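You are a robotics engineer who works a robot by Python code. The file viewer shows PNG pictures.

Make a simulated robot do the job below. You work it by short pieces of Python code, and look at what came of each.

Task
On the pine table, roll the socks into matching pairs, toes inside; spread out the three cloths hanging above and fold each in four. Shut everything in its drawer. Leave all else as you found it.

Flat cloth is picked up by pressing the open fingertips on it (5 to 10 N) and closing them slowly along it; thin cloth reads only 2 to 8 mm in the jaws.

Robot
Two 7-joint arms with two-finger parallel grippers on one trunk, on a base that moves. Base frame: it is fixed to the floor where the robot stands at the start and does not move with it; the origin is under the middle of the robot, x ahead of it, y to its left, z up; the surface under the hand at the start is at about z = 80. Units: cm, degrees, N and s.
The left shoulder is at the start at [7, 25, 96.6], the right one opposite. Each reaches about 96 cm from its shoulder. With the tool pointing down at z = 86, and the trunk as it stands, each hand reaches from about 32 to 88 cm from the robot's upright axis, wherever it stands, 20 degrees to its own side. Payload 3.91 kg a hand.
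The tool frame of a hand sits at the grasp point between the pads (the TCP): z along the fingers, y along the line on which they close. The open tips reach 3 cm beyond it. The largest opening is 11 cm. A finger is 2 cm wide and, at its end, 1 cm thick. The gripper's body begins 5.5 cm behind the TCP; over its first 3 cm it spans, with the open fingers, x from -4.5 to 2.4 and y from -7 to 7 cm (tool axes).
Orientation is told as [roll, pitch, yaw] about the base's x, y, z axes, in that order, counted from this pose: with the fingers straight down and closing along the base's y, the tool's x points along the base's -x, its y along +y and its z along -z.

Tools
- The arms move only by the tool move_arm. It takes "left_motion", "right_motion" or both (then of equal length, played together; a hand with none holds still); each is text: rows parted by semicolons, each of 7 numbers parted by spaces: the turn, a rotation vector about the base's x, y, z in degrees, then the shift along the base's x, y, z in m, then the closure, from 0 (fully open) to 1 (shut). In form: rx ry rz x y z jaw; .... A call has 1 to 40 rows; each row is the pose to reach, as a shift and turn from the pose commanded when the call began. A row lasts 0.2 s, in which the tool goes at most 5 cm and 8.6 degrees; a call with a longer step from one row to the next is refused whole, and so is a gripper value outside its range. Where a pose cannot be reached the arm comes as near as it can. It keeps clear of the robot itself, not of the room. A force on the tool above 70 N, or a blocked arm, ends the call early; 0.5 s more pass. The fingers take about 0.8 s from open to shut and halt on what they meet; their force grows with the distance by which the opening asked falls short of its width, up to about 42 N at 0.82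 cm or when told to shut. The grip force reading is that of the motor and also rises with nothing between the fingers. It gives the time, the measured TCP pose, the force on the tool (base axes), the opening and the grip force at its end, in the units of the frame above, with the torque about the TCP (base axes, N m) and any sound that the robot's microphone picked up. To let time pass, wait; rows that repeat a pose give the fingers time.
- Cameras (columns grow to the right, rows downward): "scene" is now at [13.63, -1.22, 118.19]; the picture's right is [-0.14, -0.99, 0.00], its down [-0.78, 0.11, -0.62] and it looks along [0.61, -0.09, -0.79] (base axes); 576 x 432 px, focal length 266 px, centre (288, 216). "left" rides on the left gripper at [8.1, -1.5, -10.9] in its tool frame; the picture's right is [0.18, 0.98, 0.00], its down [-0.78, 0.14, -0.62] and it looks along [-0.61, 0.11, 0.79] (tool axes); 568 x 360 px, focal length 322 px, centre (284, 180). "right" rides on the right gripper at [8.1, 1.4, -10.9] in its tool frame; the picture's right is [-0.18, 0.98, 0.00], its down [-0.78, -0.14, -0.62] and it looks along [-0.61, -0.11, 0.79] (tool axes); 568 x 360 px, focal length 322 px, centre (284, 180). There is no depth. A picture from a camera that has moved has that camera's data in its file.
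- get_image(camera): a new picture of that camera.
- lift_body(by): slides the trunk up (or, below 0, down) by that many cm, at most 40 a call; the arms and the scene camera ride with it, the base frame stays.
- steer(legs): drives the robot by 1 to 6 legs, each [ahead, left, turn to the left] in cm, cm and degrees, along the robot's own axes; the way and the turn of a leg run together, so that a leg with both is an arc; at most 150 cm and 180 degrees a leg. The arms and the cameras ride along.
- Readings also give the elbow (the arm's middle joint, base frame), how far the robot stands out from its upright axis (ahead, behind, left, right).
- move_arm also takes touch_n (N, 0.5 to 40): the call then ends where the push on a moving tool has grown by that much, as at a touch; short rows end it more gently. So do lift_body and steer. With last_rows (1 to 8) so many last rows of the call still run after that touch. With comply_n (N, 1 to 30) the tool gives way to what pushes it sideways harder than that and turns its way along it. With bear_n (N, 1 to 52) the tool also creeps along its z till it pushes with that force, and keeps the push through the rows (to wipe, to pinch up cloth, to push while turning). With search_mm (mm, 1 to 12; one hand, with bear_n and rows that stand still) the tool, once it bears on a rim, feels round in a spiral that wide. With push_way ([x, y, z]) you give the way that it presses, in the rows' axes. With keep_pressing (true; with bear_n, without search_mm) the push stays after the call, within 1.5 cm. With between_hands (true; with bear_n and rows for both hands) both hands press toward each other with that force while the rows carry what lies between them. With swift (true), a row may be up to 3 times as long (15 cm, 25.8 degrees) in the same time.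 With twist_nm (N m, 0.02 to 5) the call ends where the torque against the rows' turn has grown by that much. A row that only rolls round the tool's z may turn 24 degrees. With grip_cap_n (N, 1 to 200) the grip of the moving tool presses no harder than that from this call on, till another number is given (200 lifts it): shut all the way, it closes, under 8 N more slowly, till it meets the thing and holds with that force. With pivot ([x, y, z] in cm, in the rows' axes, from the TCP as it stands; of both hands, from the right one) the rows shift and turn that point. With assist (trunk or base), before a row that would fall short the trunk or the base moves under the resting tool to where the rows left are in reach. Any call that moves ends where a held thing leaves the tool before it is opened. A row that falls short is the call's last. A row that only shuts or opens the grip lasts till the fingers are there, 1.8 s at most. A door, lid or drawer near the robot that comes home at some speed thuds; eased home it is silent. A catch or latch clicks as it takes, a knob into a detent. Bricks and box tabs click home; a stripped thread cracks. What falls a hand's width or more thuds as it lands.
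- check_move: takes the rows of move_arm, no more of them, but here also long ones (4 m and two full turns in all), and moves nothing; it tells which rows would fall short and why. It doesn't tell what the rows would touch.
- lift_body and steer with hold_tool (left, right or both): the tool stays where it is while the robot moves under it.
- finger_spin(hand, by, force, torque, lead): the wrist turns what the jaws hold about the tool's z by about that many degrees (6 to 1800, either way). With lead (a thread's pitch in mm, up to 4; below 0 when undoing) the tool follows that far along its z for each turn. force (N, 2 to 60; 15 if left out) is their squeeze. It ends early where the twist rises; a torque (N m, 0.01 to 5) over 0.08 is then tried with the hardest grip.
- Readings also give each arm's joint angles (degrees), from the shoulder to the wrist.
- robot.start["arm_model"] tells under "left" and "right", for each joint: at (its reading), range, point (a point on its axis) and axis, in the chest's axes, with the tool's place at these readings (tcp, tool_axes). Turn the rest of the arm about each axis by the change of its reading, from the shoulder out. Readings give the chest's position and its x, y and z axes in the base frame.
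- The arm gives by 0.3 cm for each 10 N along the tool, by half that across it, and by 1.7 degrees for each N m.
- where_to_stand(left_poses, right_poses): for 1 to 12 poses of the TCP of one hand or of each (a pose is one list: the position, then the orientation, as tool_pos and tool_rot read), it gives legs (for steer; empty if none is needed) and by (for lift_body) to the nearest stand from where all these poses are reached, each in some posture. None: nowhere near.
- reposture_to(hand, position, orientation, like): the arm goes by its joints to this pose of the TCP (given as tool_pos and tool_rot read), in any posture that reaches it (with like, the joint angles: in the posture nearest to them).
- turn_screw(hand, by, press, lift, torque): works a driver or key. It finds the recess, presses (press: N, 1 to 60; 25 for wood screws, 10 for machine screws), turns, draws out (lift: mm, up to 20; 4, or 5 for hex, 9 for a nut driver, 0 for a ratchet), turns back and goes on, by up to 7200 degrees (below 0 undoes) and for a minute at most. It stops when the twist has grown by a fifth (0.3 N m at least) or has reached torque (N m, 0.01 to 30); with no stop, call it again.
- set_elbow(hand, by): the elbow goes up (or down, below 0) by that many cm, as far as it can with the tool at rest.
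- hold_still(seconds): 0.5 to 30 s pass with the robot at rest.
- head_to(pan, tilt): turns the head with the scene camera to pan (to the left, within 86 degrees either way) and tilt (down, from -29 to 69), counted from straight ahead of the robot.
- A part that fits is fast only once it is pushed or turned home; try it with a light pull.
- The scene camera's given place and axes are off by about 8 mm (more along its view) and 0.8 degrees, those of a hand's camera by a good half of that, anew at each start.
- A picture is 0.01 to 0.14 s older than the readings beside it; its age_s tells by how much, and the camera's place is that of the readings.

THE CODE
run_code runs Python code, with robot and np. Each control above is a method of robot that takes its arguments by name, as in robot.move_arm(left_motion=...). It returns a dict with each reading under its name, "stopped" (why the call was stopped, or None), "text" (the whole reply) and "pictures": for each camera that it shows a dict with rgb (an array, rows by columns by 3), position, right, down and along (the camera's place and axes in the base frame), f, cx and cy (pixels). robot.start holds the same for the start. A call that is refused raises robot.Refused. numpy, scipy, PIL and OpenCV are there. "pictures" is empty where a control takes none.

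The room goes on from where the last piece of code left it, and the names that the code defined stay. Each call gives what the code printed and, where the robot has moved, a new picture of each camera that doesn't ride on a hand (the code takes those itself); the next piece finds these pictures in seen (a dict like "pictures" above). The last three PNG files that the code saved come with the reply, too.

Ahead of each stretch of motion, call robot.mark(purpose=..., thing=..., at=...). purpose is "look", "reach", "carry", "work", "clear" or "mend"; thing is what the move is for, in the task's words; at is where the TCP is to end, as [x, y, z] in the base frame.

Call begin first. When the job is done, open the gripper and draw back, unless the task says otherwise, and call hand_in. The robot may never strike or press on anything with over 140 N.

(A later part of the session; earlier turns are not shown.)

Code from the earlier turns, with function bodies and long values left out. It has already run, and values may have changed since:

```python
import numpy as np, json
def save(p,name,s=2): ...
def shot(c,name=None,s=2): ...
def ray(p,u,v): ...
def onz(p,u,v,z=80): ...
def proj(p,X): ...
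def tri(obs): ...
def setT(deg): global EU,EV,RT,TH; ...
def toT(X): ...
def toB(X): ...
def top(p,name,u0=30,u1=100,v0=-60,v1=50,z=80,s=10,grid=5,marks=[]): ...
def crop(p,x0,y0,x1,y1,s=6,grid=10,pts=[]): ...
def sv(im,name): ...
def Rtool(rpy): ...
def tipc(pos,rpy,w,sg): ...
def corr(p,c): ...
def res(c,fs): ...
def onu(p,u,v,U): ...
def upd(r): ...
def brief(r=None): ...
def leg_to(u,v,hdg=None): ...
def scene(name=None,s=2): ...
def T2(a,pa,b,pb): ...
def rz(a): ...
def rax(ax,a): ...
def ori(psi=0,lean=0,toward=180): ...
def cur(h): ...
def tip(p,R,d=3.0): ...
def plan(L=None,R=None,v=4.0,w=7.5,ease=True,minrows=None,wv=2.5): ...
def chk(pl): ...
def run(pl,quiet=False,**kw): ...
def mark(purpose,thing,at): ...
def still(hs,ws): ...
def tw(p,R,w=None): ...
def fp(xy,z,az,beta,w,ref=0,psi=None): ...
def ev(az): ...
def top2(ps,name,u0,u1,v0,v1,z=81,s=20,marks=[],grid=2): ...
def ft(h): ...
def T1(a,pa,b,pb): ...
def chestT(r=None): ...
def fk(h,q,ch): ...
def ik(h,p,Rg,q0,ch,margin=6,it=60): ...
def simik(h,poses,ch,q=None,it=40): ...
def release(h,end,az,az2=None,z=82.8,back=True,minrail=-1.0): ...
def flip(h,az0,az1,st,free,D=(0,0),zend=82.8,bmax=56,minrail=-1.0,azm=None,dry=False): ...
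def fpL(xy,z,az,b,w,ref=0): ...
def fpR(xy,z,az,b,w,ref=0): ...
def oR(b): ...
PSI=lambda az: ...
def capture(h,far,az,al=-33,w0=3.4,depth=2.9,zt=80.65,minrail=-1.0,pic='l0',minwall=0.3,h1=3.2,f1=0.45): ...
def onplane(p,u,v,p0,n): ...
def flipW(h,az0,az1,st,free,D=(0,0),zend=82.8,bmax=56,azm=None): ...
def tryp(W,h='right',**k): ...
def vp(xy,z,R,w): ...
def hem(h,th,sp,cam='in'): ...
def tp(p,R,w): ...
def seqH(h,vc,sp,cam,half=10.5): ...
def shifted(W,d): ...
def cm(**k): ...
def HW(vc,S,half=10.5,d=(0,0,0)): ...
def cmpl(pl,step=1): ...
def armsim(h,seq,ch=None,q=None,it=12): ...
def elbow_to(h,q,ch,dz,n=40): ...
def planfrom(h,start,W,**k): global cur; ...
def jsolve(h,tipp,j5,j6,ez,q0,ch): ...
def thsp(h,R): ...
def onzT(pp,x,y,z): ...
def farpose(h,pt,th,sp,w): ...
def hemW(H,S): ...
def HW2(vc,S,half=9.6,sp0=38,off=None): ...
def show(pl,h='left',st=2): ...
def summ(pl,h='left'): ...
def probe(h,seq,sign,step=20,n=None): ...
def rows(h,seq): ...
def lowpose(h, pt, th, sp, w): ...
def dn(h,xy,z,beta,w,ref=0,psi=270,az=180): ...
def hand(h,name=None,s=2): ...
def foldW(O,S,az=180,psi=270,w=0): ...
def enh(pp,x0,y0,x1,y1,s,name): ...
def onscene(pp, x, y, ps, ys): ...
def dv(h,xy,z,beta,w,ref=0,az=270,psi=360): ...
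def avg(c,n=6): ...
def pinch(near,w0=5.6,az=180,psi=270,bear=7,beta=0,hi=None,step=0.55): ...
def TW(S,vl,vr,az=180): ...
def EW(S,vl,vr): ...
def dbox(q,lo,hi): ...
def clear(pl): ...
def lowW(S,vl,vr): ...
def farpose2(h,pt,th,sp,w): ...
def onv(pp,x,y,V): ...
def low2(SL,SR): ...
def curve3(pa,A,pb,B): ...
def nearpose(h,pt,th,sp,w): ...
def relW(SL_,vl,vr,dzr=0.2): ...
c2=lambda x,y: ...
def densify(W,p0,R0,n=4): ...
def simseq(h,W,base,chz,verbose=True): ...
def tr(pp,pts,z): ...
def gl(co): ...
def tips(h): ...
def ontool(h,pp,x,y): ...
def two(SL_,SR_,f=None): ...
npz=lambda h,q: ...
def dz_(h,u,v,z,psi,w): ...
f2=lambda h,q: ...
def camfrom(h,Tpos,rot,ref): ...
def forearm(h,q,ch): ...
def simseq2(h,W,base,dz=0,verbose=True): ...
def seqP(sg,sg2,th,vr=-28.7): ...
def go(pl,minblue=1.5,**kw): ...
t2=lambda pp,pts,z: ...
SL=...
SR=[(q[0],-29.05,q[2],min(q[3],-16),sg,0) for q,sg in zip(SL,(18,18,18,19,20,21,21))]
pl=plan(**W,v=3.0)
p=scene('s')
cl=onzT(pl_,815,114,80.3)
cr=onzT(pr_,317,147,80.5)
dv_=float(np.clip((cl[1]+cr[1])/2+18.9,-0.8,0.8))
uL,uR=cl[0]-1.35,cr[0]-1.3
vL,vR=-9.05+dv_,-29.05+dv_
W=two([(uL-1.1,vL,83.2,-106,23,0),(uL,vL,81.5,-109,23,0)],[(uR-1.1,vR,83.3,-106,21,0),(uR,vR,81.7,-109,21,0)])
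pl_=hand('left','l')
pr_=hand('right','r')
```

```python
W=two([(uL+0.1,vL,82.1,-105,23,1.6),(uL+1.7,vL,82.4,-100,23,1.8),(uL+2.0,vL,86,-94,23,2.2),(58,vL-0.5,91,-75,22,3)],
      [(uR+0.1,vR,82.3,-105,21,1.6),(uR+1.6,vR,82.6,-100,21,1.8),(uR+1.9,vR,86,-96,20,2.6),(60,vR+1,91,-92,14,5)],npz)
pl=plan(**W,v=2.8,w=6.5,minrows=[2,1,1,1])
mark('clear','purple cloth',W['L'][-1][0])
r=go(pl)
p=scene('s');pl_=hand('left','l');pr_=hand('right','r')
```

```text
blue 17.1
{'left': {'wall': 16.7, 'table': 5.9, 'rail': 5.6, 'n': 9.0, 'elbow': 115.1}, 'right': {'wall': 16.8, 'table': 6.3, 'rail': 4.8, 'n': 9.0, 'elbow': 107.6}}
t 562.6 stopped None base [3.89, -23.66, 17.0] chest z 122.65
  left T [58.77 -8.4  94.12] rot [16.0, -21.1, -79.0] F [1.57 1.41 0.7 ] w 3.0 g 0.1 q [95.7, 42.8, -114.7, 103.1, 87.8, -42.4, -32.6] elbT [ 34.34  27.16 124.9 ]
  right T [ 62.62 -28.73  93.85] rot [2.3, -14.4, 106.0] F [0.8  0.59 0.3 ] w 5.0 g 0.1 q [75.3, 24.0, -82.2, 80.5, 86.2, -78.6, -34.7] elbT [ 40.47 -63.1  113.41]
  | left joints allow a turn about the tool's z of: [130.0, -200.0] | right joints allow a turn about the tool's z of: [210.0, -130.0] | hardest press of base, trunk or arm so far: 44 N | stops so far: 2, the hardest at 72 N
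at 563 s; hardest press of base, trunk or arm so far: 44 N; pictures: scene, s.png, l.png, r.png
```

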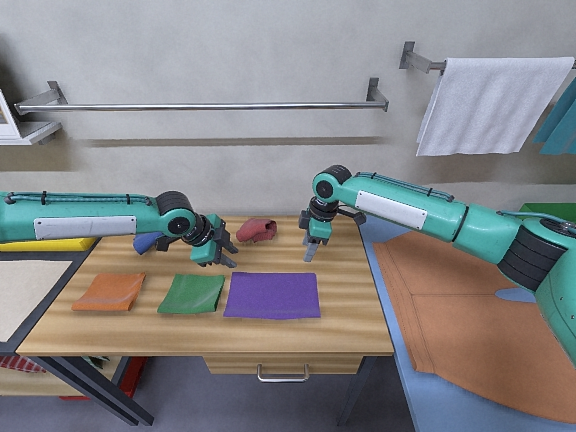

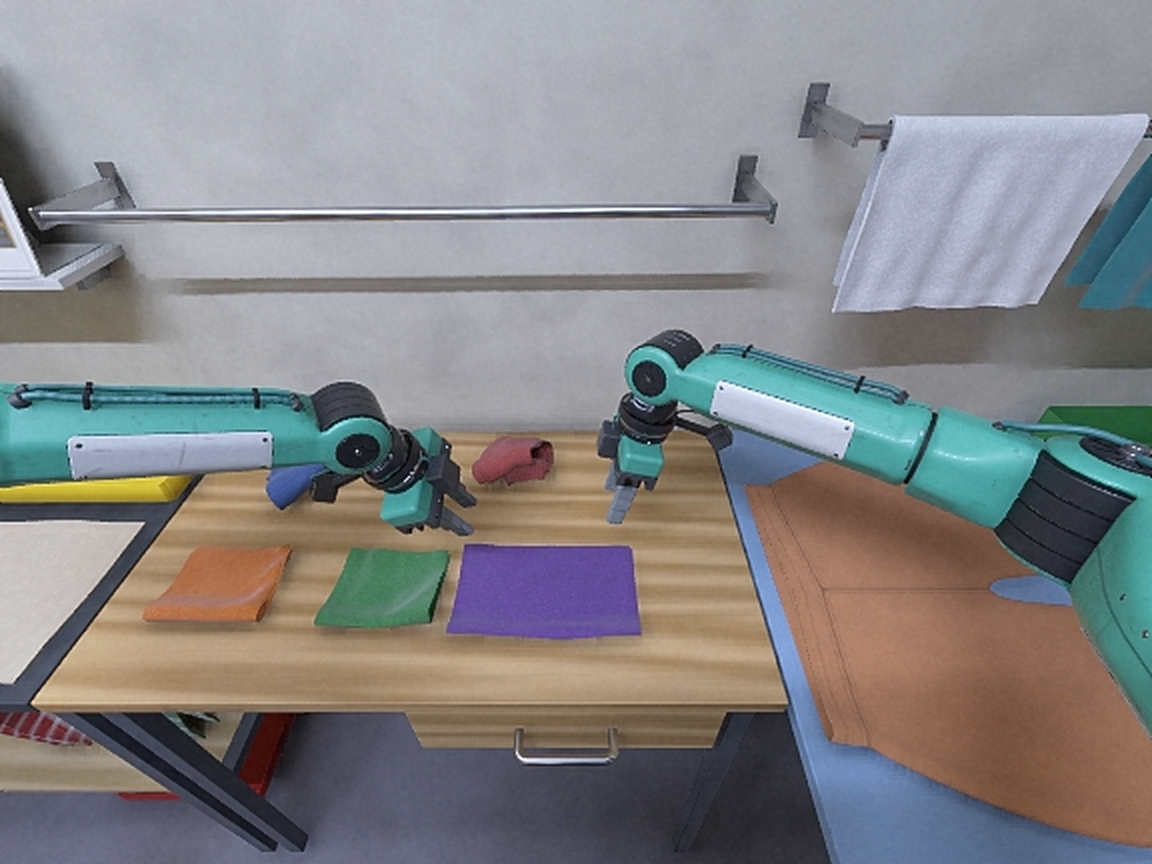

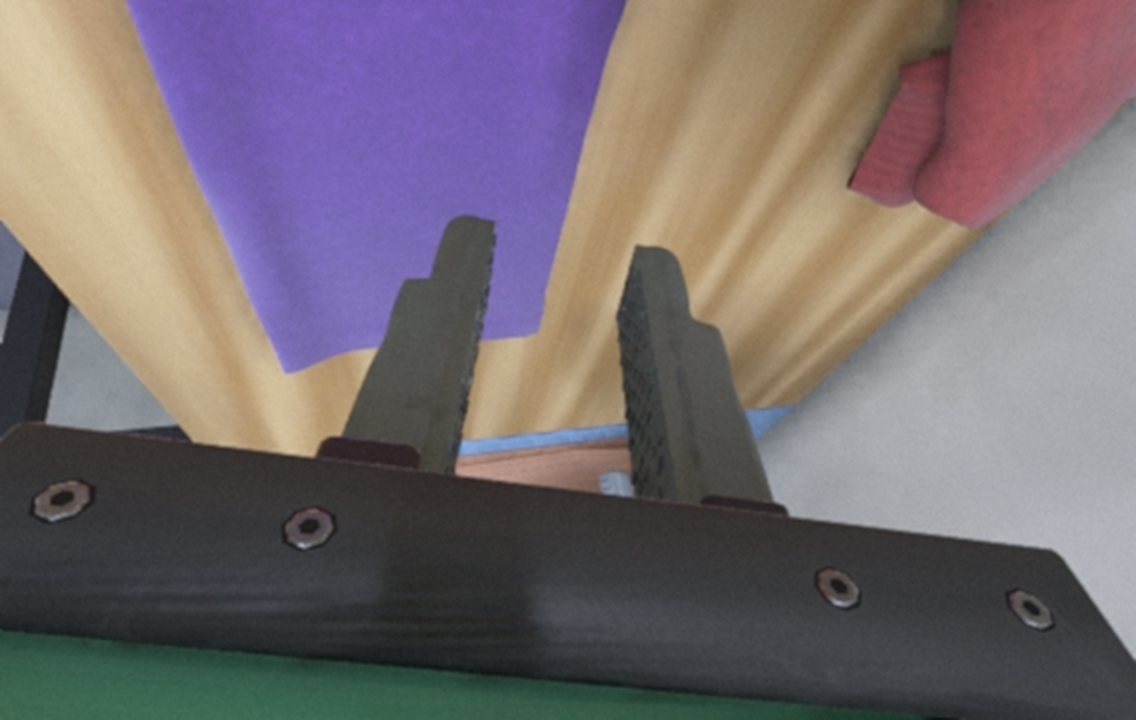

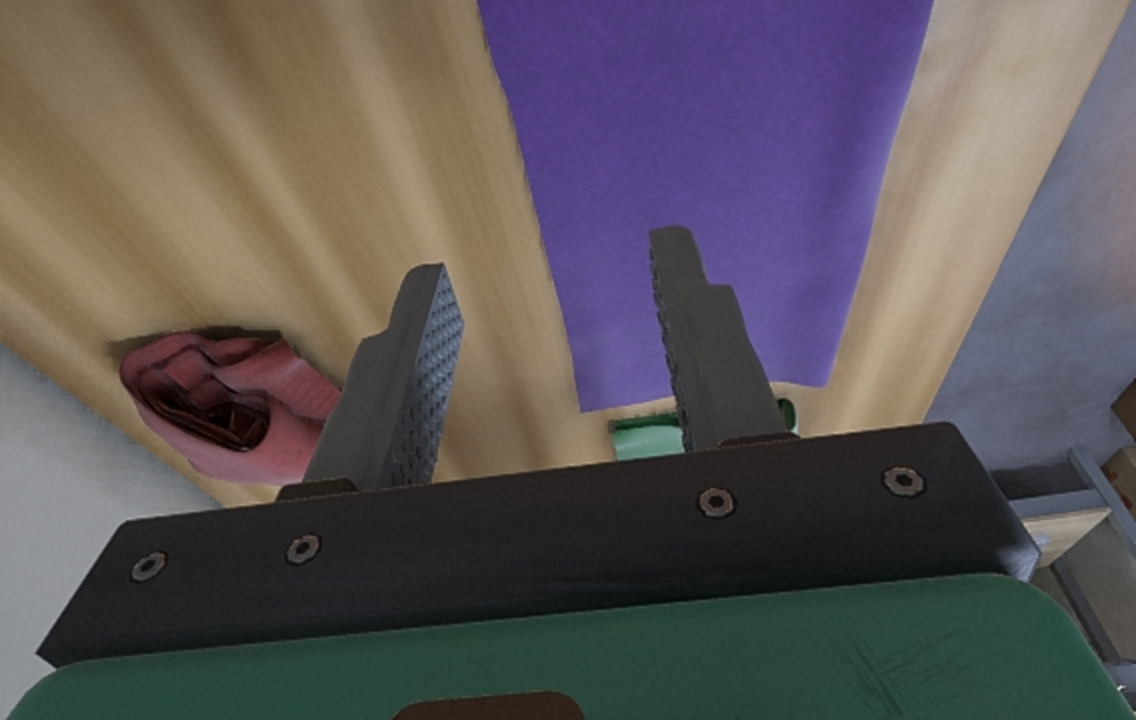

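```python
C4=np.array([onzT(p,464,545,80.4),onzT(p,632,546,80.4),onzT(p,641,635,80.8),onzT(p,447,633,80.8)]);print(C4,C4.mean(0))
ang=np.degrees(np.arctan2((C4[0]+C4[3]-C4[1]-C4[2])[0],(C4[0]+C4[3]-C4[1]-C4[2])[1]));print('long axis tilt',ang)
cu,cv=C4.mean(0)[:2]
WR=[dz_('right',58.5,-24.5,89.5,-300,8),dz_('right',cu+0.2,cv-0.4,86,-342,10),dz_('right',cu,cv+0.1,81.05,-361,10)]
WL=[farpose2('left',(48,-10,90),-50,24,3.5),farpose2('left',(39.8,-11,85.5),-22,27,4),farpose2('left',(39.2,-11.3,79.3),-6,29,4.0)]
pl=plan(L=WL,R=WR);print(summ(pl,'left'));print(summ(pl,'right'))
mark('reach','purple cloth',WR[-1][0])
r=go(pl)
z0=80.6
WR=[dz_('right',cu,cv+0.1,z0,-361,10),dz_('right',cu,cv-0.1,z0,-360,10),dz_('right',cu-0.3,-20.3,z0,-342,10),dz_('right',cu-0.8,-20.4,z0,-322,10),dz_('right',cu-1.4,-19,z0,-295,10),dz_('right',54.4,-16.3,z0,-268.5+ang,10)]
pl=plan(R=WR,w=7.5,minrows=[1,1.5,1,1,1,1])
mark('work','purple cloth',WR[-1][0])
r=go(pl,bear_n=3)
p=scene('s');pr_=hand('right','r');pl_=hand('left','l')
```

```text
[[ 63.96  -6.76  80.4 ]
 [ 63.68 -31.94  80.4 ]
 [ 49.23 -31.94  80.8 ]
 [ 49.55  -7.01  80.8 ]] [ 56.61 -19.41  80.6 ]
long axis tilt 0.6860072833234615
end q [  43.   50. -116.  119.  -72.  -66.   32.] elb 102..125 j5 -72..81 maxstep 16 err 0.0
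end q [ 68.   9. -88.  76.  69. -83.  69.] elb 108..114 j5 69..85 maxstep 10 err 0.0
blue 20.0
{'left': {'wall': 27.9, 'table': 8.0, 'rail': 16.2, 'n': 14.0, 'elbow': 102.5}, 'right': {'wall': 21.0, 'table': 9.5, 'rail': 8.8, 'n': 14.0, 'elbow': 108.0}}
t 565.9 stopped None base [3.89, -23.66, 17.0] chest z 122.73
  left T [36.72 -9.78 81.57] rot [84.8, -2.9, -102.1] F [0.76 3.22 0.  ] w 3.9 g 0.1 q [42.5, 50.6, -114.9, 119.2, -72.6, -65.6, 31.4] elbT [ 21.26  31.11 102.49]
  right T [ 56.56 -19.26  84.07] rot [-0.3, 0.4, 15.8] F [0.69 0.21 0.6 ] w 10.0 g 0.0 q [68.0, 8.8, -87.6, 76.5, 69.1, -84.3, 69.5] elbT [ 41.16 -52.75 107.91]
  | left joints allow a turn about the tool's z of: [210.0, -140.0] | right joints allow a turn about the tool's z of: [130.0, -240.0] | hardest press of base, trunk or arm so far: 44 N | stops so far: 2, the hardest at 72 N
blue 19.6
{'right': {'wall': 26.7, 'table': 9.1, 'rail': 15.9, 'n': 16.0, 'elbow': 107.7}}
t 569.5 stopped None base [3.89, -23.66, 17.0] chest z 122.73
  left T [36.72 -9.8  81.61] rot [84.7, -2.9, -102.1] F [ 1.23  3.39 -0.1 ] w 3.9 g 0.1 q [42.6, 50.6, -114.9, 119.3, -72.4, -65.6, 31.3] elbT [ 21.34  31.09 102.5 ]
  right T [ 54.46 -16.27  83.52] rot [0.1, 0.3, 109.2] F [ 0.98 -0.92  3.3 ] w 10.0 g 0.0 q [71.1, 5.7, -94.2, 76.8, 72.7, -80.2, -18.9] elbT [ 42.05 -50.61 109.69]
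  | right joints allow a turn about the tool's z of: [220.0, -150.0] | hardest press of base, trunk or arm so far: 44 N | stops so far: 2, the hardest at 72 N
at 570 s; hardest press of base, trunk or arm so far: 44 N; pictures: scene, s.png, r.png, l.png
```

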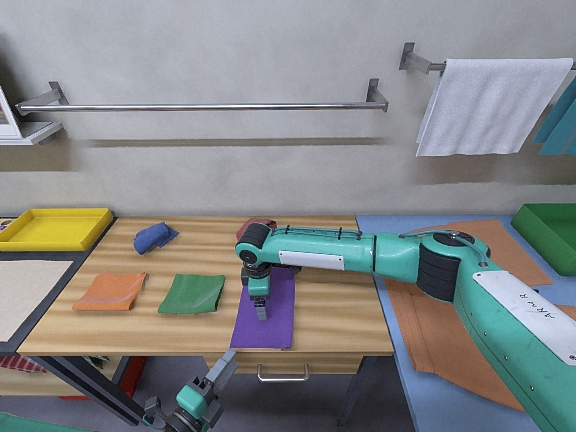

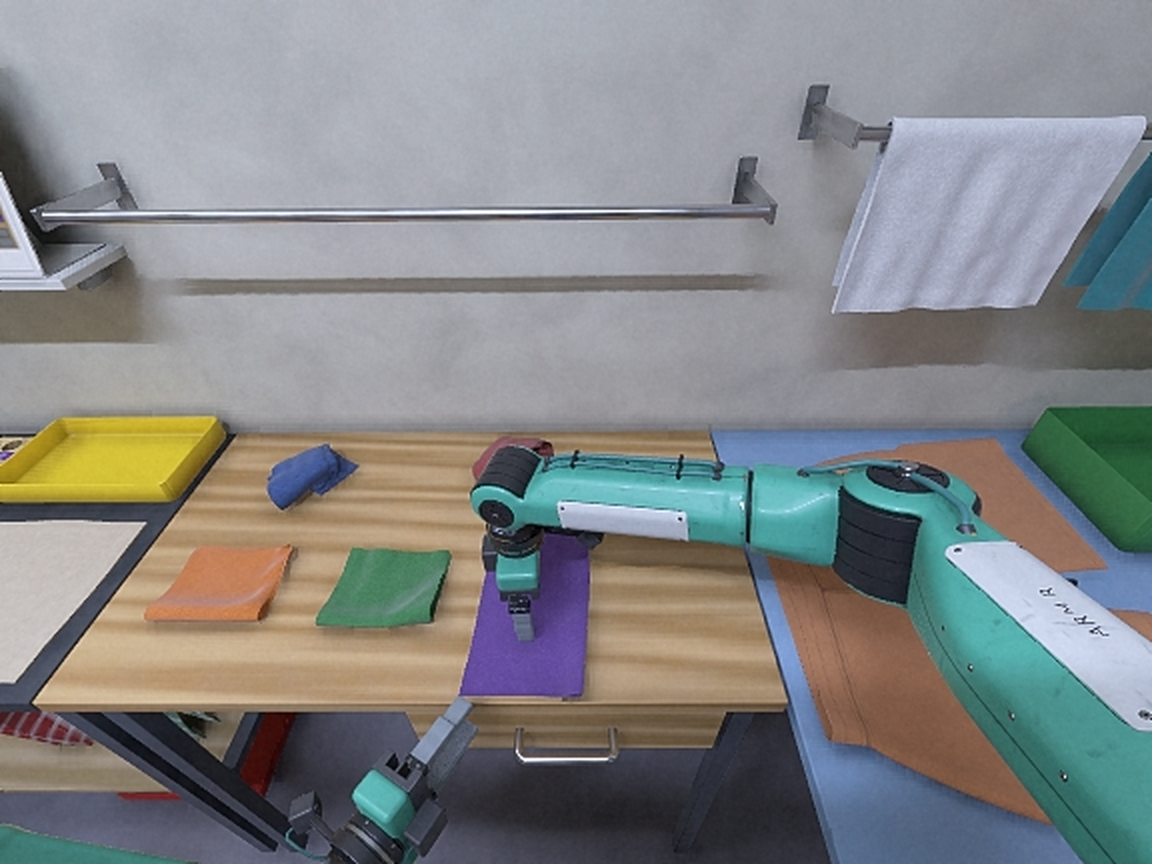

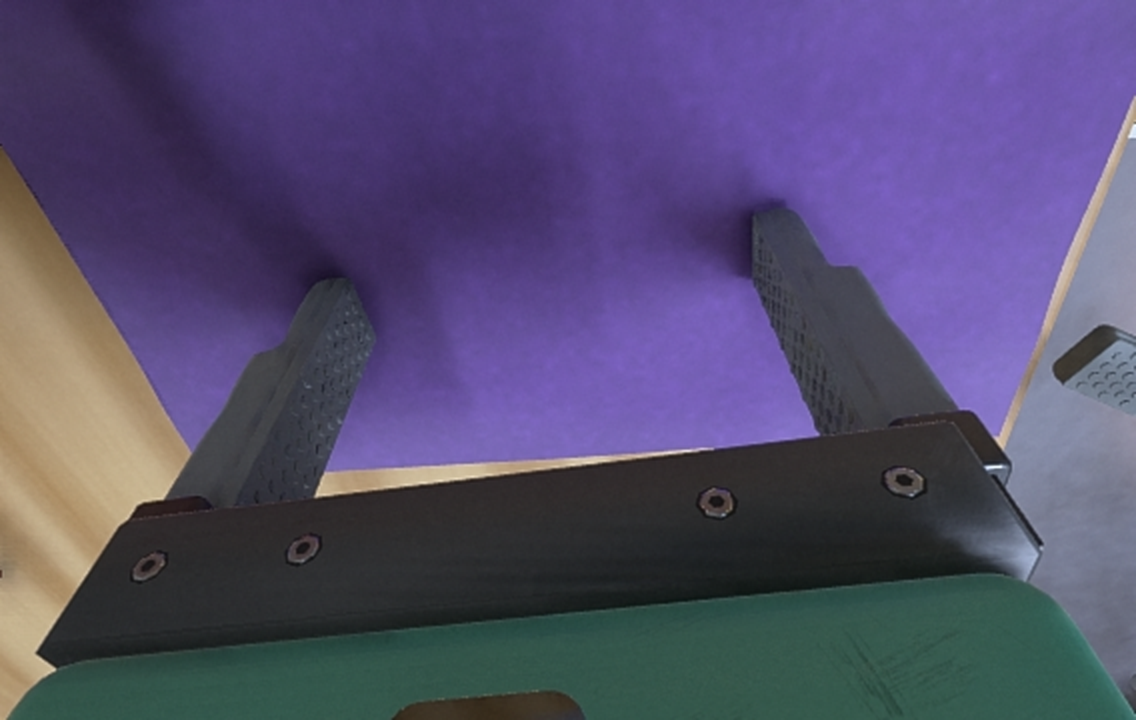

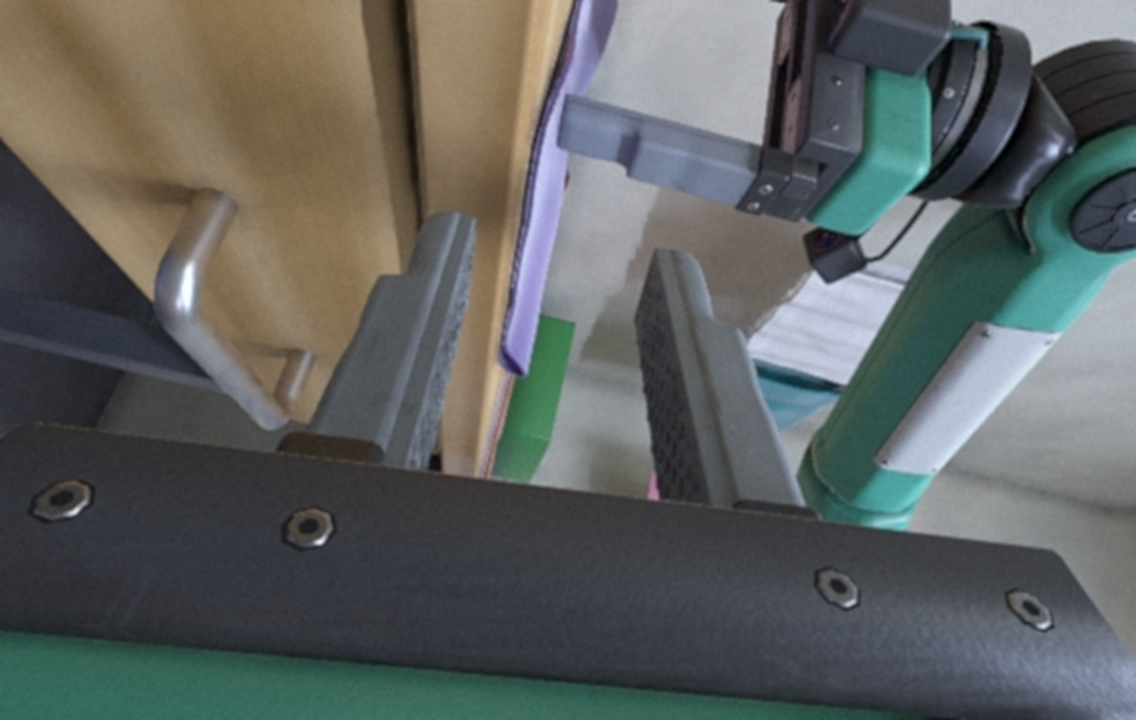

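```python
A=onzT(p,460,695,80.4);B=onzT(p,584,695,80.8);A2=onzT(p,485,570,80.4);B2=onzT(p,590,555,80.8);print(A,B,A2,B2)
vL=A[1]+0.15-2.6
a=farpose2('left',(40.1,vL,79.2),-5,29,3.6)
r=go(plan(L=[a],v=1.5),quiet=True)
du=(A[0]+B[0])/2-37.9;print(du,vL)
WR=[dz_('right',54.46-du,-16.27,80.52,-268.5+ang,10)]
mark('work','purple cloth',WR[-1][0])
r=go(plan(R=WR,v=1.3),bear_n=3)
p=scene('s');pl_=hand('left','l');sv(crop(p,210,330,310,380,s=10),'c')
```

```text
[41.84 -9.86 80.4 ] [ 41.66 -24.54  80.8 ] [ 59.47 -10.44  80.4 ] [ 61.77 -25.59  80.8 ]
{'left': {'wall': 55.9, 'table': 7.1, 'rail': 47.1, 'n': 2.0, 'elbow': 101.7}}
3.8500000000000014 -12.309999999999999
blue 21.0
{'right': {'wall': 29.6, 'table': 9.0, 'rail': 18.7, 'n': 4.0, 'elbow': 109.2}}
t 571.7 stopped None base [3.89, -23.65, 17.0] chest z 122.73
  left T [ 37.61 -10.88  81.18] rot [86.0, -2.3, -102.1] F [1.22 3.71 0.1 ] w 3.6 g 0.1 q [42.2, 48.5, -113.9, 117.2, -72.7, -65.9, 31.2] elbT [ 21.96  30.05 101.59]
  right T [ 50.57 -16.31  83.49] rot [0.1, -0.2, 108.7] F [1.82 0.5  3.6 ] w 10.0 g 0.1 q [70.1, 7.7, -94.6, 84.5, 70.8, -80.9, -12.6] elbT [ 41.72 -51.97 109.  ]
  | right joints allow a turn about the tool's z of: [220.0, -160.0] | hardest press of base, trunk or arm so far: 44 N | stops so far: 2, the hardest at 72 N
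at 572 s; hardest press of base, trunk or arm so far: 44 N; pictures: scene, s.png, l.png, c.png
```

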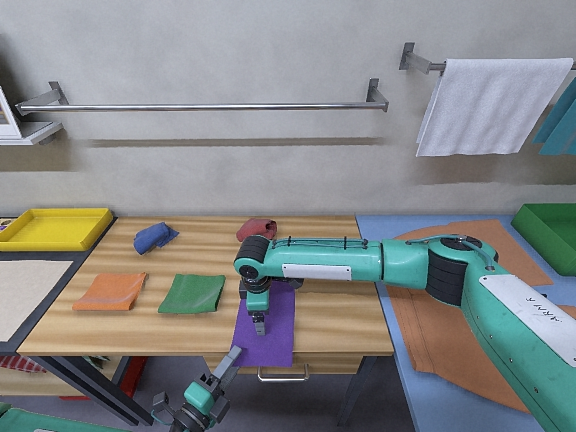

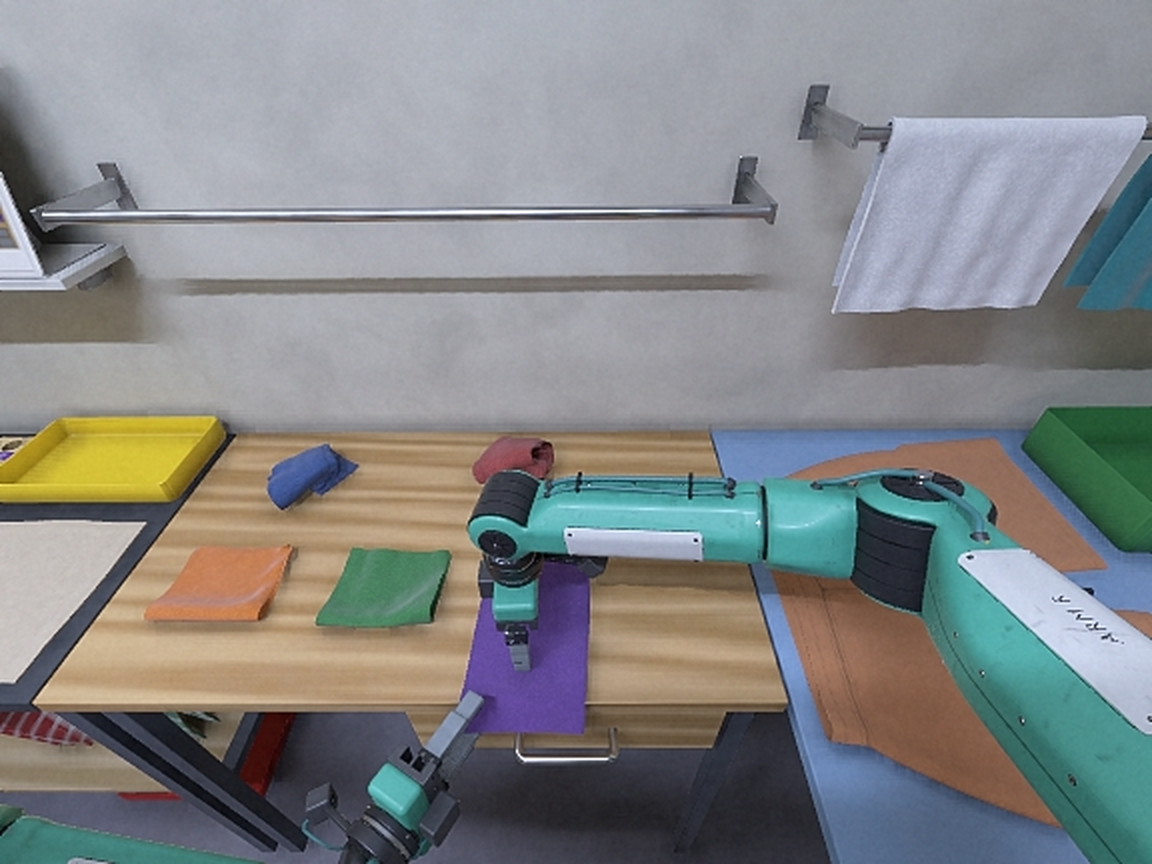

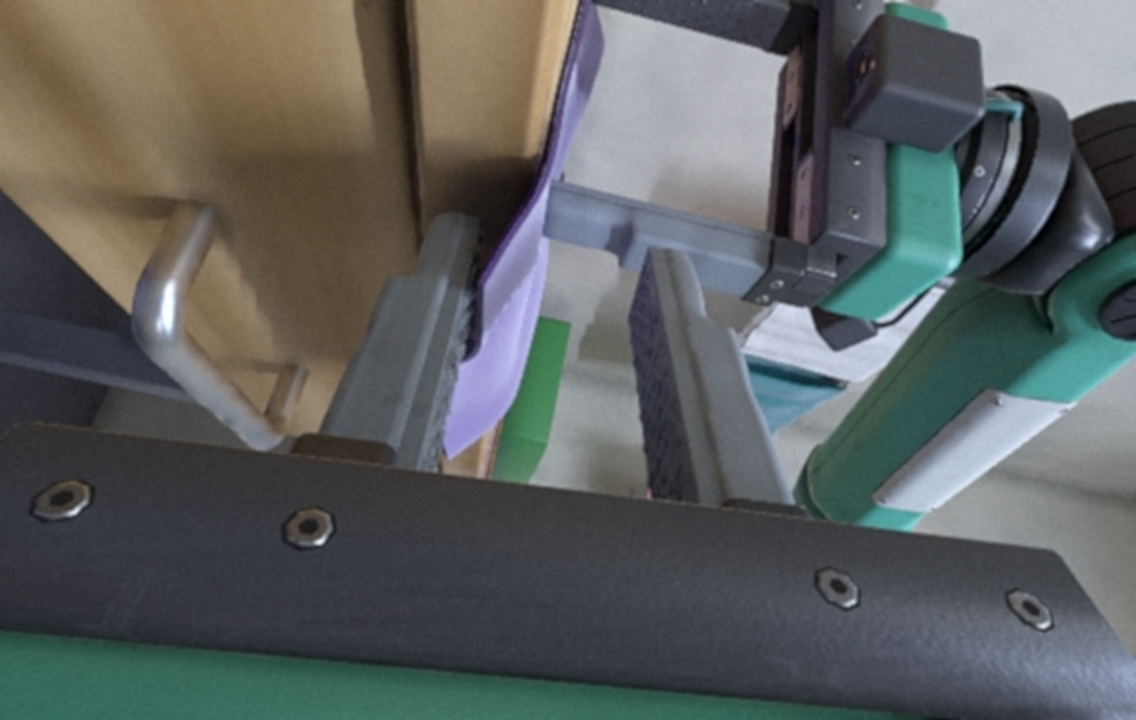

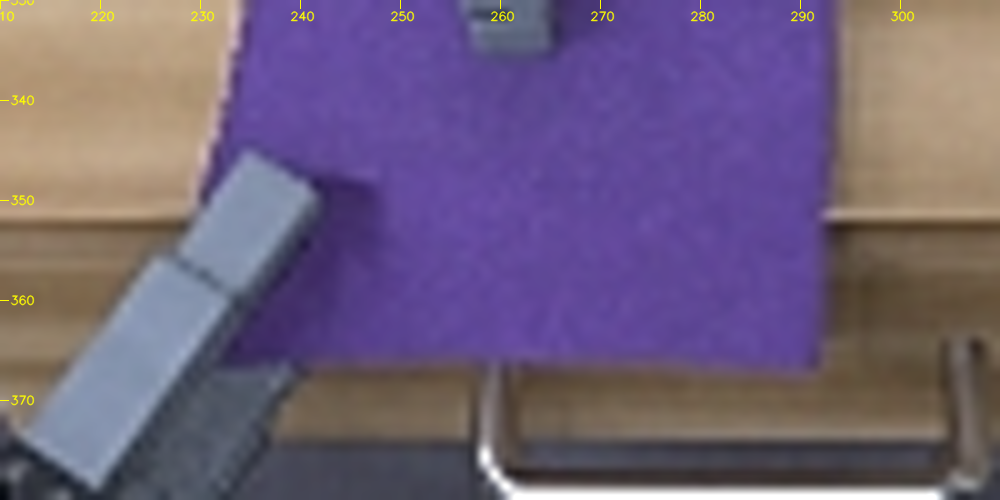

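```python
print('edge L',onzT(p,461,696,80.4),'R',onzT(p,585,700,80.6),'end',onzT(p,480,733,79.4),onzT(p,583,734,78.6),onv(pl_,447,457,-24.3))
vL=-12.35;vR=-21.9
WL=[f2('left',q) for q in[(40.1,vL,79.6,-5,29,3.0),(40.1,vL,80.2,-5,29,1.6),(40.05,vL,80.45,-5,29,0),(40.0,vL,80.5,-5,29,0),(40.0,vL,80.5,-5,29,0),(40.0,vL,80.5,-5,29,0)]]
WR=[dz_('right',50.4,-16.8,83.5,-268,9.6),f2('right',(43,-21,88.5,-72,10,6.5)),f2('right',(38.5,vR,86,-40,20,5.2)),f2('right',(36.6,vR-0.2,81,-18,25,5)),f2('right',(36.8,vR-0.1,77.2,-12,26,4.8)),f2('right',(39.8,vR,77.2,-11,26,4.6))]
pl=plan(L=WL,R=WR,minrows=[1.2,1,1,1,1.5,1.5])
print(summ(pl,'right'))
go(pl,dry=True)
```

```text
edge L [ 41.73 -10.    80.4 ] R [ 41.18 -24.65  80.6 ] end [ 38.04 -12.65  79.4 ] [ 38.24 -24.4   78.6 ] [ 37.83 -24.3   78.73]
end q [  55.   21. -129.  112.  -46.  -86.   30.] elb 99..113 j5 -47..72 maxstep 13 err 0.0
blue 4.3
{'left': {'wall': 55.9, 'table': 7.1, 'rail': 47.0, 'n': 16.0, 'elbow': 101.4}, 'right': {'wall': 32.9, 'table': 5.2, 'rail': 21.5, 'n': 16.0, 'elbow': 99.2}}
every row is in reach
at 572 s; hardest press of base, trunk or arm so far: 44 N; pictures: scene
```

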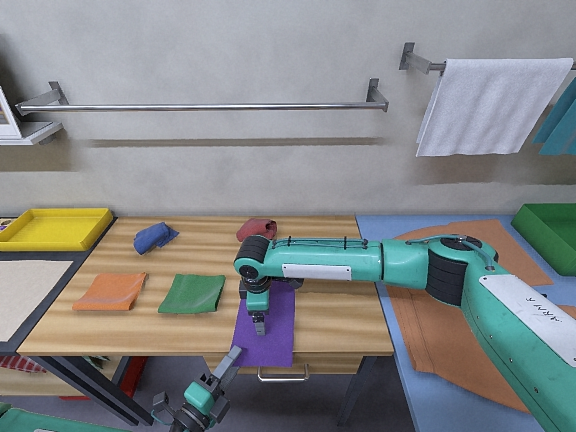

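```python
WR[3]=f2('right',(36.2,vR-0.2,81,-18,25,5));WR[4]=f2('right',(36.4,vR-0.1,77.2,-12,26,4.8))
pl=plan(L=WL,R=WR,minrows=[1.2,1,1,1,1.5,1.8])
mark('reach','purple cloth',WR[-1][0])
r=go(pl)
p=scene('s');pl_=hand('left','l');pr_=hand('right','r')
```

```text
blue 4.2
{'left': {'wall': 55.9, 'table': 7.1, 'rail': 47.0, 'n': 16.0, 'elbow': 101.4}, 'right': {'wall': 32.9, 'table': 5.2, 'rail': 21.5, 'n': 16.0, 'elbow': 99.1}}
t 575.3 stopped None base [3.89, -23.66, 17.0] chest z 122.69
  left T [ 37.47 -10.89  80.8 ] rot [85.4, -2.6, -102.1] F [1.35 3.46 0.3 ] w 0.25 g 41.8 q [42.0, 48.5, -113.8, 117.0, -72.4, -65.6, 31.4] elbT [ 21.83  29.98 101.4 ]
  right T [ 37.63 -23.18  79.95] rot [-79.8, -5.0, 132.3] F [0.31 0.33 0.3 ] w 4.65 g 0.0 q [51.5, 23.5, -123.7, 112.9, -48.5, -83.1, 25.9] elbT [ 32.76 -63.1   98.6 ]
  | left joints allow a turn about the tool's z of: [210.0, -140.0] | right joints allow a turn about the tool's z of: [320.0, -210.0] | hardest press of base, trunk or arm so far: 44 N | stops so far: 2, the hardest at 72 N
at 575 s; hardest press of base, trunk or arm so far: 44 N; pictures: scene, s.png, l.png, r.png
```

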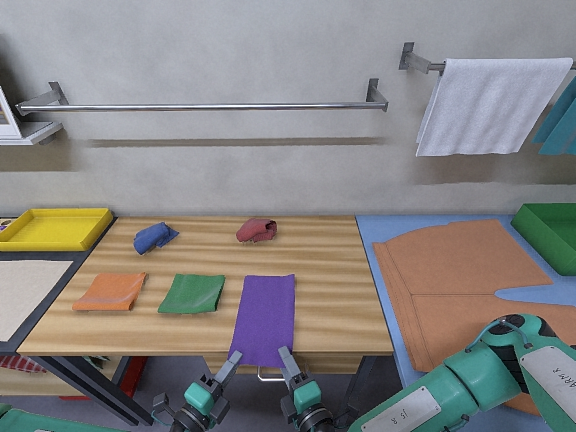

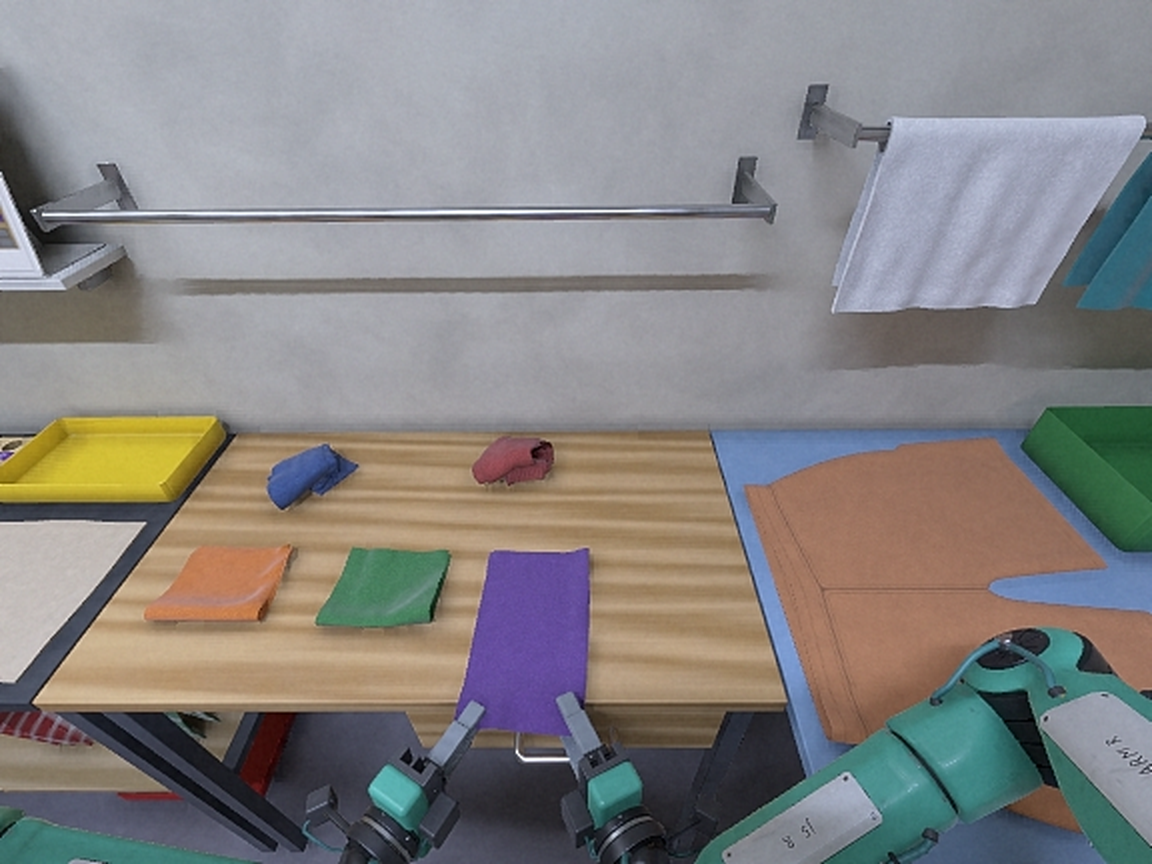

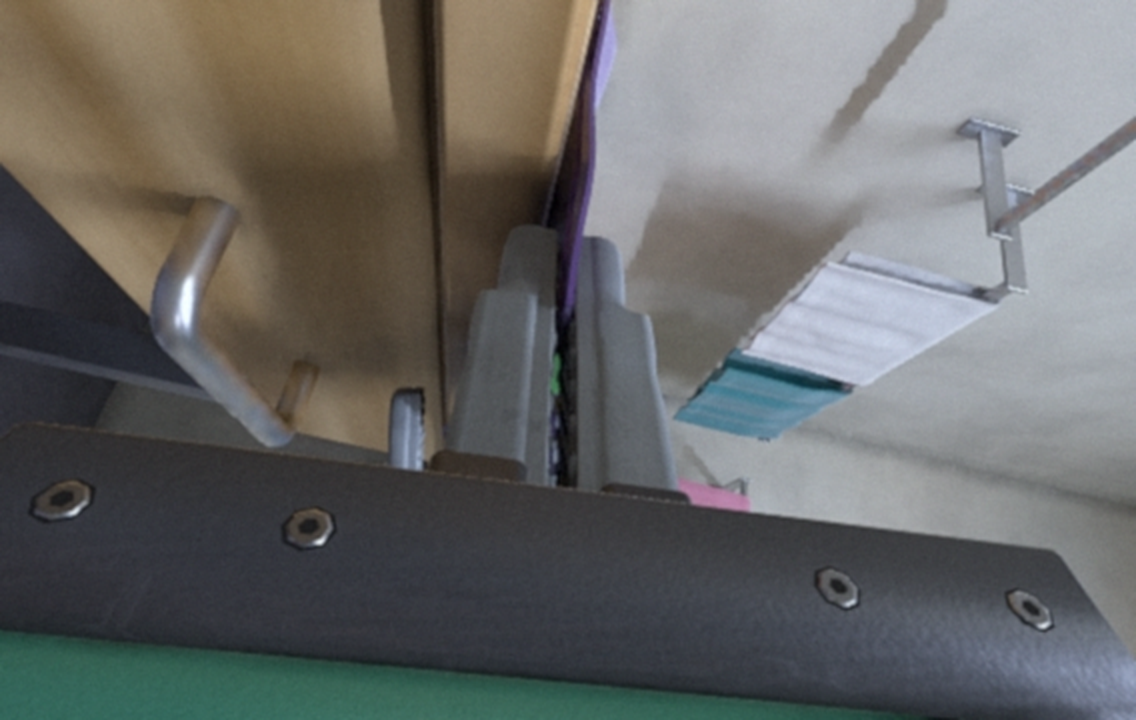

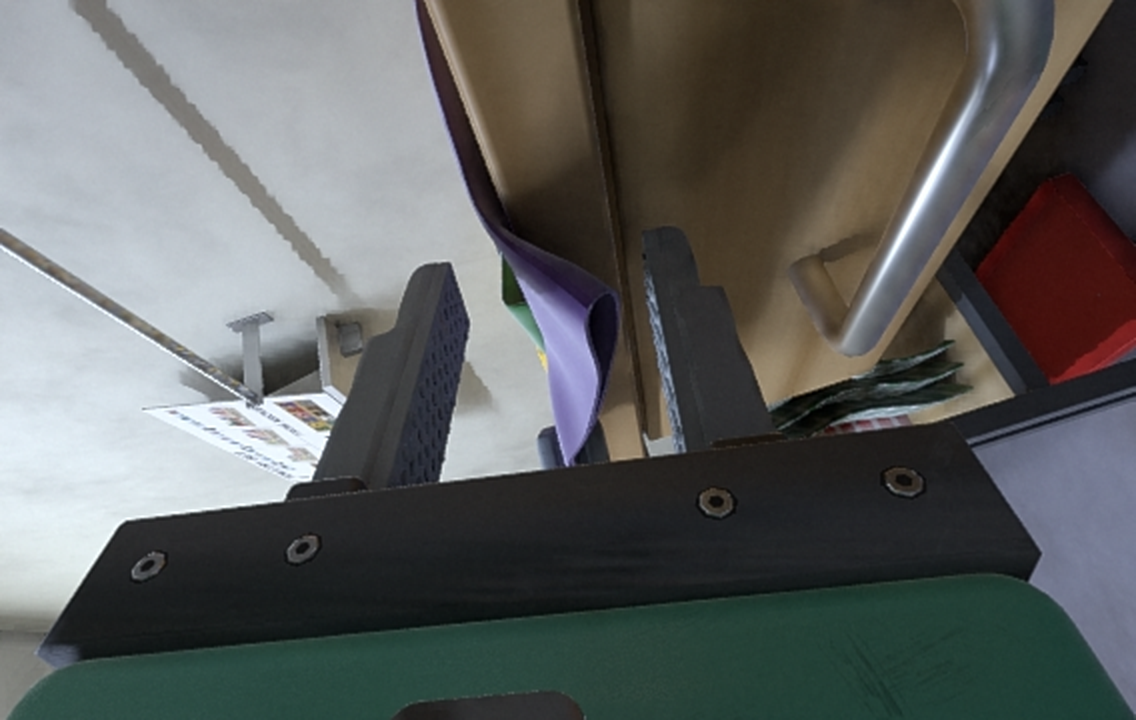

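```python
WR=[f2('right',q) for q in[(40.05,vR,78.1,-10,26,4.1),(39.9,vR,79.2,-9,26,3.2),(40.15,vR,80.2,-8,26,2.0),(40.1,vR,80.45,-8,26,0.8),(40.0,vR,80.7,-8,26,0)]]
pl=plan(R=WR,v=1.2,minrows=[1,1,1,1,1])
print([round(q[2],2) for q in pl['right']])
r=go(pl)
p=scene();pr_=hand('right','r')
sv(crop(p,210,330,310,380,s=10),'c')
print('far',onzT(p,490,551,80.5),onzT(p,590,549,80.8))
```

```text
[np.float64(4.32), np.float64(3.6), np.float64(2.54), np.float64(1.34), np.float64(0.36), np.float64(0.0)]
blue 3.8
{'right': {'wall': 55.3, 'table': 5.1, 'rail': 46.8, 'n': 6.0, 'elbow': 98.8}}
t 576.9 stopped None base [3.89, -23.65, 17.0] chest z 122.72
  left T [ 37.46 -10.89  80.79] rot [85.4, -2.6, -102.1] F [1.41 3.65 0.2 ] w 0.25 g 41.9 q [41.9, 48.5, -113.8, 116.9, -72.5, -65.6, 31.5] elbT [ 21.84  29.98 101.5 ]
  right T [ 37.28 -23.26  81.1 ] rot [-83.2, -3.2, 132.5] F [1.1  0.19 0.2 ] w 0.25 g 42.2 q [51.7, 23.2, -124.7, 113.3, -51.6, -85.6, 24.5] elbT [ 32.91 -62.93  98.72]
  | right joints allow a turn about the tool's z of: [330.0, -210.0] | hardest press of base, trunk or arm so far: 44 N | stops so far: 2, the hardest at 72 N
far [ 62.77 -10.78  80.5 ] [ 62.85 -25.64  80.8 ]
at 577 s; hardest press of base, trunk or arm so far: 44 N; pictures: scene, r.png, c.png
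```

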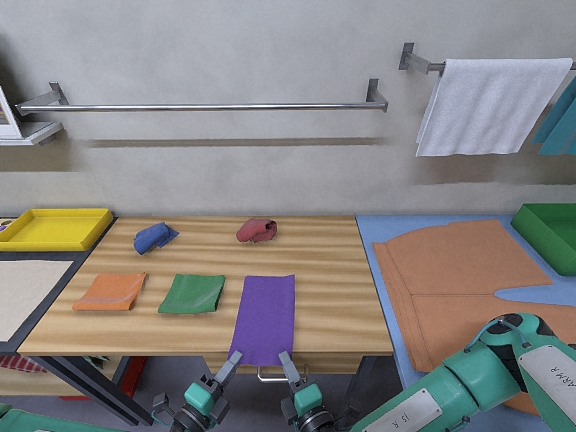

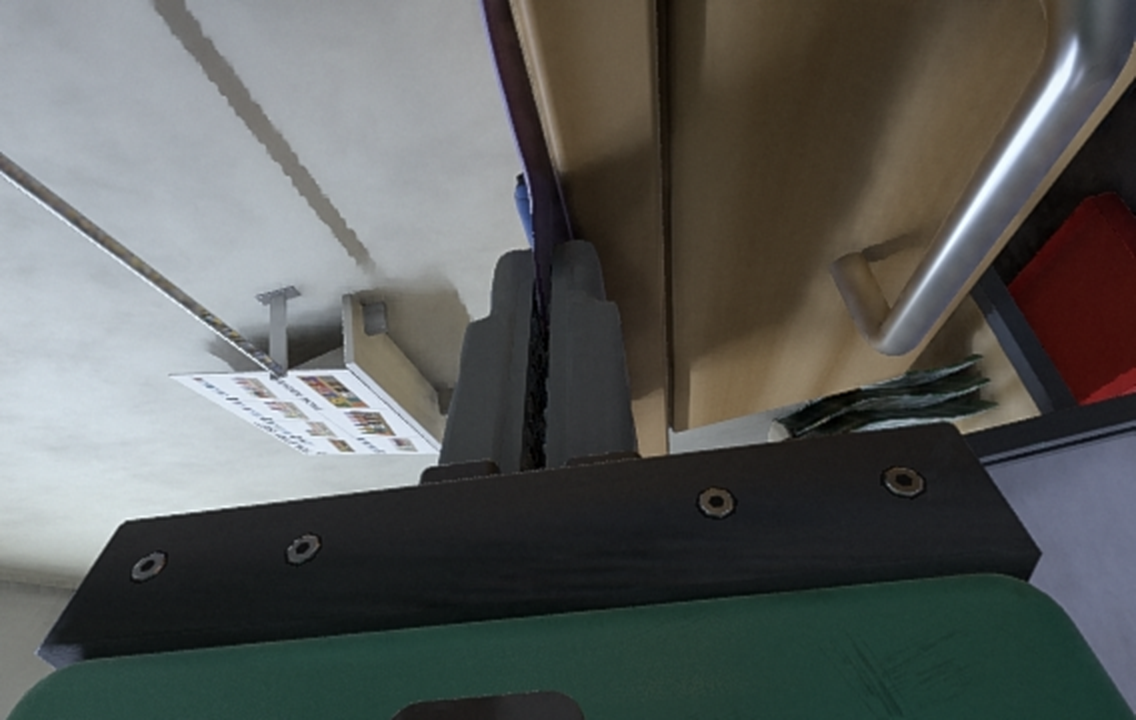

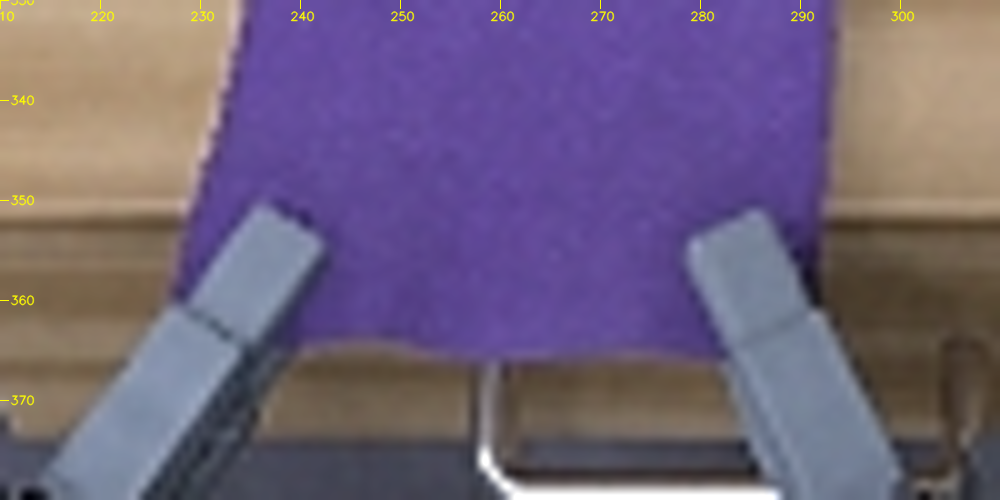

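```python
print(onzT(p,480,729,80.6),onzT(p,562,732,80.9),onzT(p,453,722,80.6),onzT(p,583,722,80.9))
SS=[(41,83.3,-15,0),(44,86.7,-33,-0.15),(47.3,89,-55,-0.3),(50.5,89.5,-76,-0.5),(54,87.3,-93,-0.7),(57.6,84.2,-105,-0.8)]
W=two([(u,vL+d,z,th,28,0) for u,z,th,d in SS],[(u,vR+d,z,th,26,0) for u,z,th,d in SS]);pl=plan(**W,v=3.0)
print(summ(pl,'left'));print(summ(pl,'right'))
mark('work','purple cloth',W['L'][-1][0])
r=go(pl)
p=scene('s');pl_=hand('left','l');pr_=hand('right','r')
```

```text
[ 37.97 -12.84  80.6 ] [ 37.54 -22.09  80.9 ] [38.72 -9.66 80.6 ] [ 38.6  -24.44  80.9 ]
end q [  86.   31. -114.   79.  127.  -56.  -57.] elb 103..126 j5 -66..127 maxstep 20 err 0.0
end q [  79.   20. -102.   74.  114.  -60.  -43.] elb 100..121 j5 -47..114 maxstep 15 err 0.0
blue 5.2
{'left': {'wall': 22.4, 'table': 7.2, 'rail': 10.4, 'n': 15.0, 'elbow': 102.5}, 'right': {'wall': 22.3, 'table': 6.4, 'rail': 10.1, 'n': 15.0, 'elbow': 99.7}}
t 580.5 stopped None base [3.89, -23.66, 17.0] chest z 122.74
  left T [ 58.25 -11.81  86.81] rot [-16.6, -27.5, -65.9] F [0.96 1.8  1.8 ] w 0.25 g 41.5 q [84.6, 32.3, -111.4, 80.3, 124.4, -56.9, -55.4] elbT [ 38.41  21.13 118.81]
  right T [ 58.33 -24.02  86.85] rot [16.7, -25.2, 99.3] F [0.88 0.15 0.  ] w 0.25 g 41.7 q [77.9, 21.0, -100.1, 75.6, 111.8, -61.0, -41.1] elbT [ 41.4  -61.06 114.5 ]
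  | left joints allow a turn about the tool's z of: [120.0, -250.0] | right joints allow a turn about the tool's z of: [240.0, -130.0] | hardest press of base, trunk or arm so far: 44 N | stops so far: 2, the hardest at 72 N
at 581 s; hardest press of base, trunk or arm so far: 44 N; pictures: scene, s.png, l.png, r.png
```

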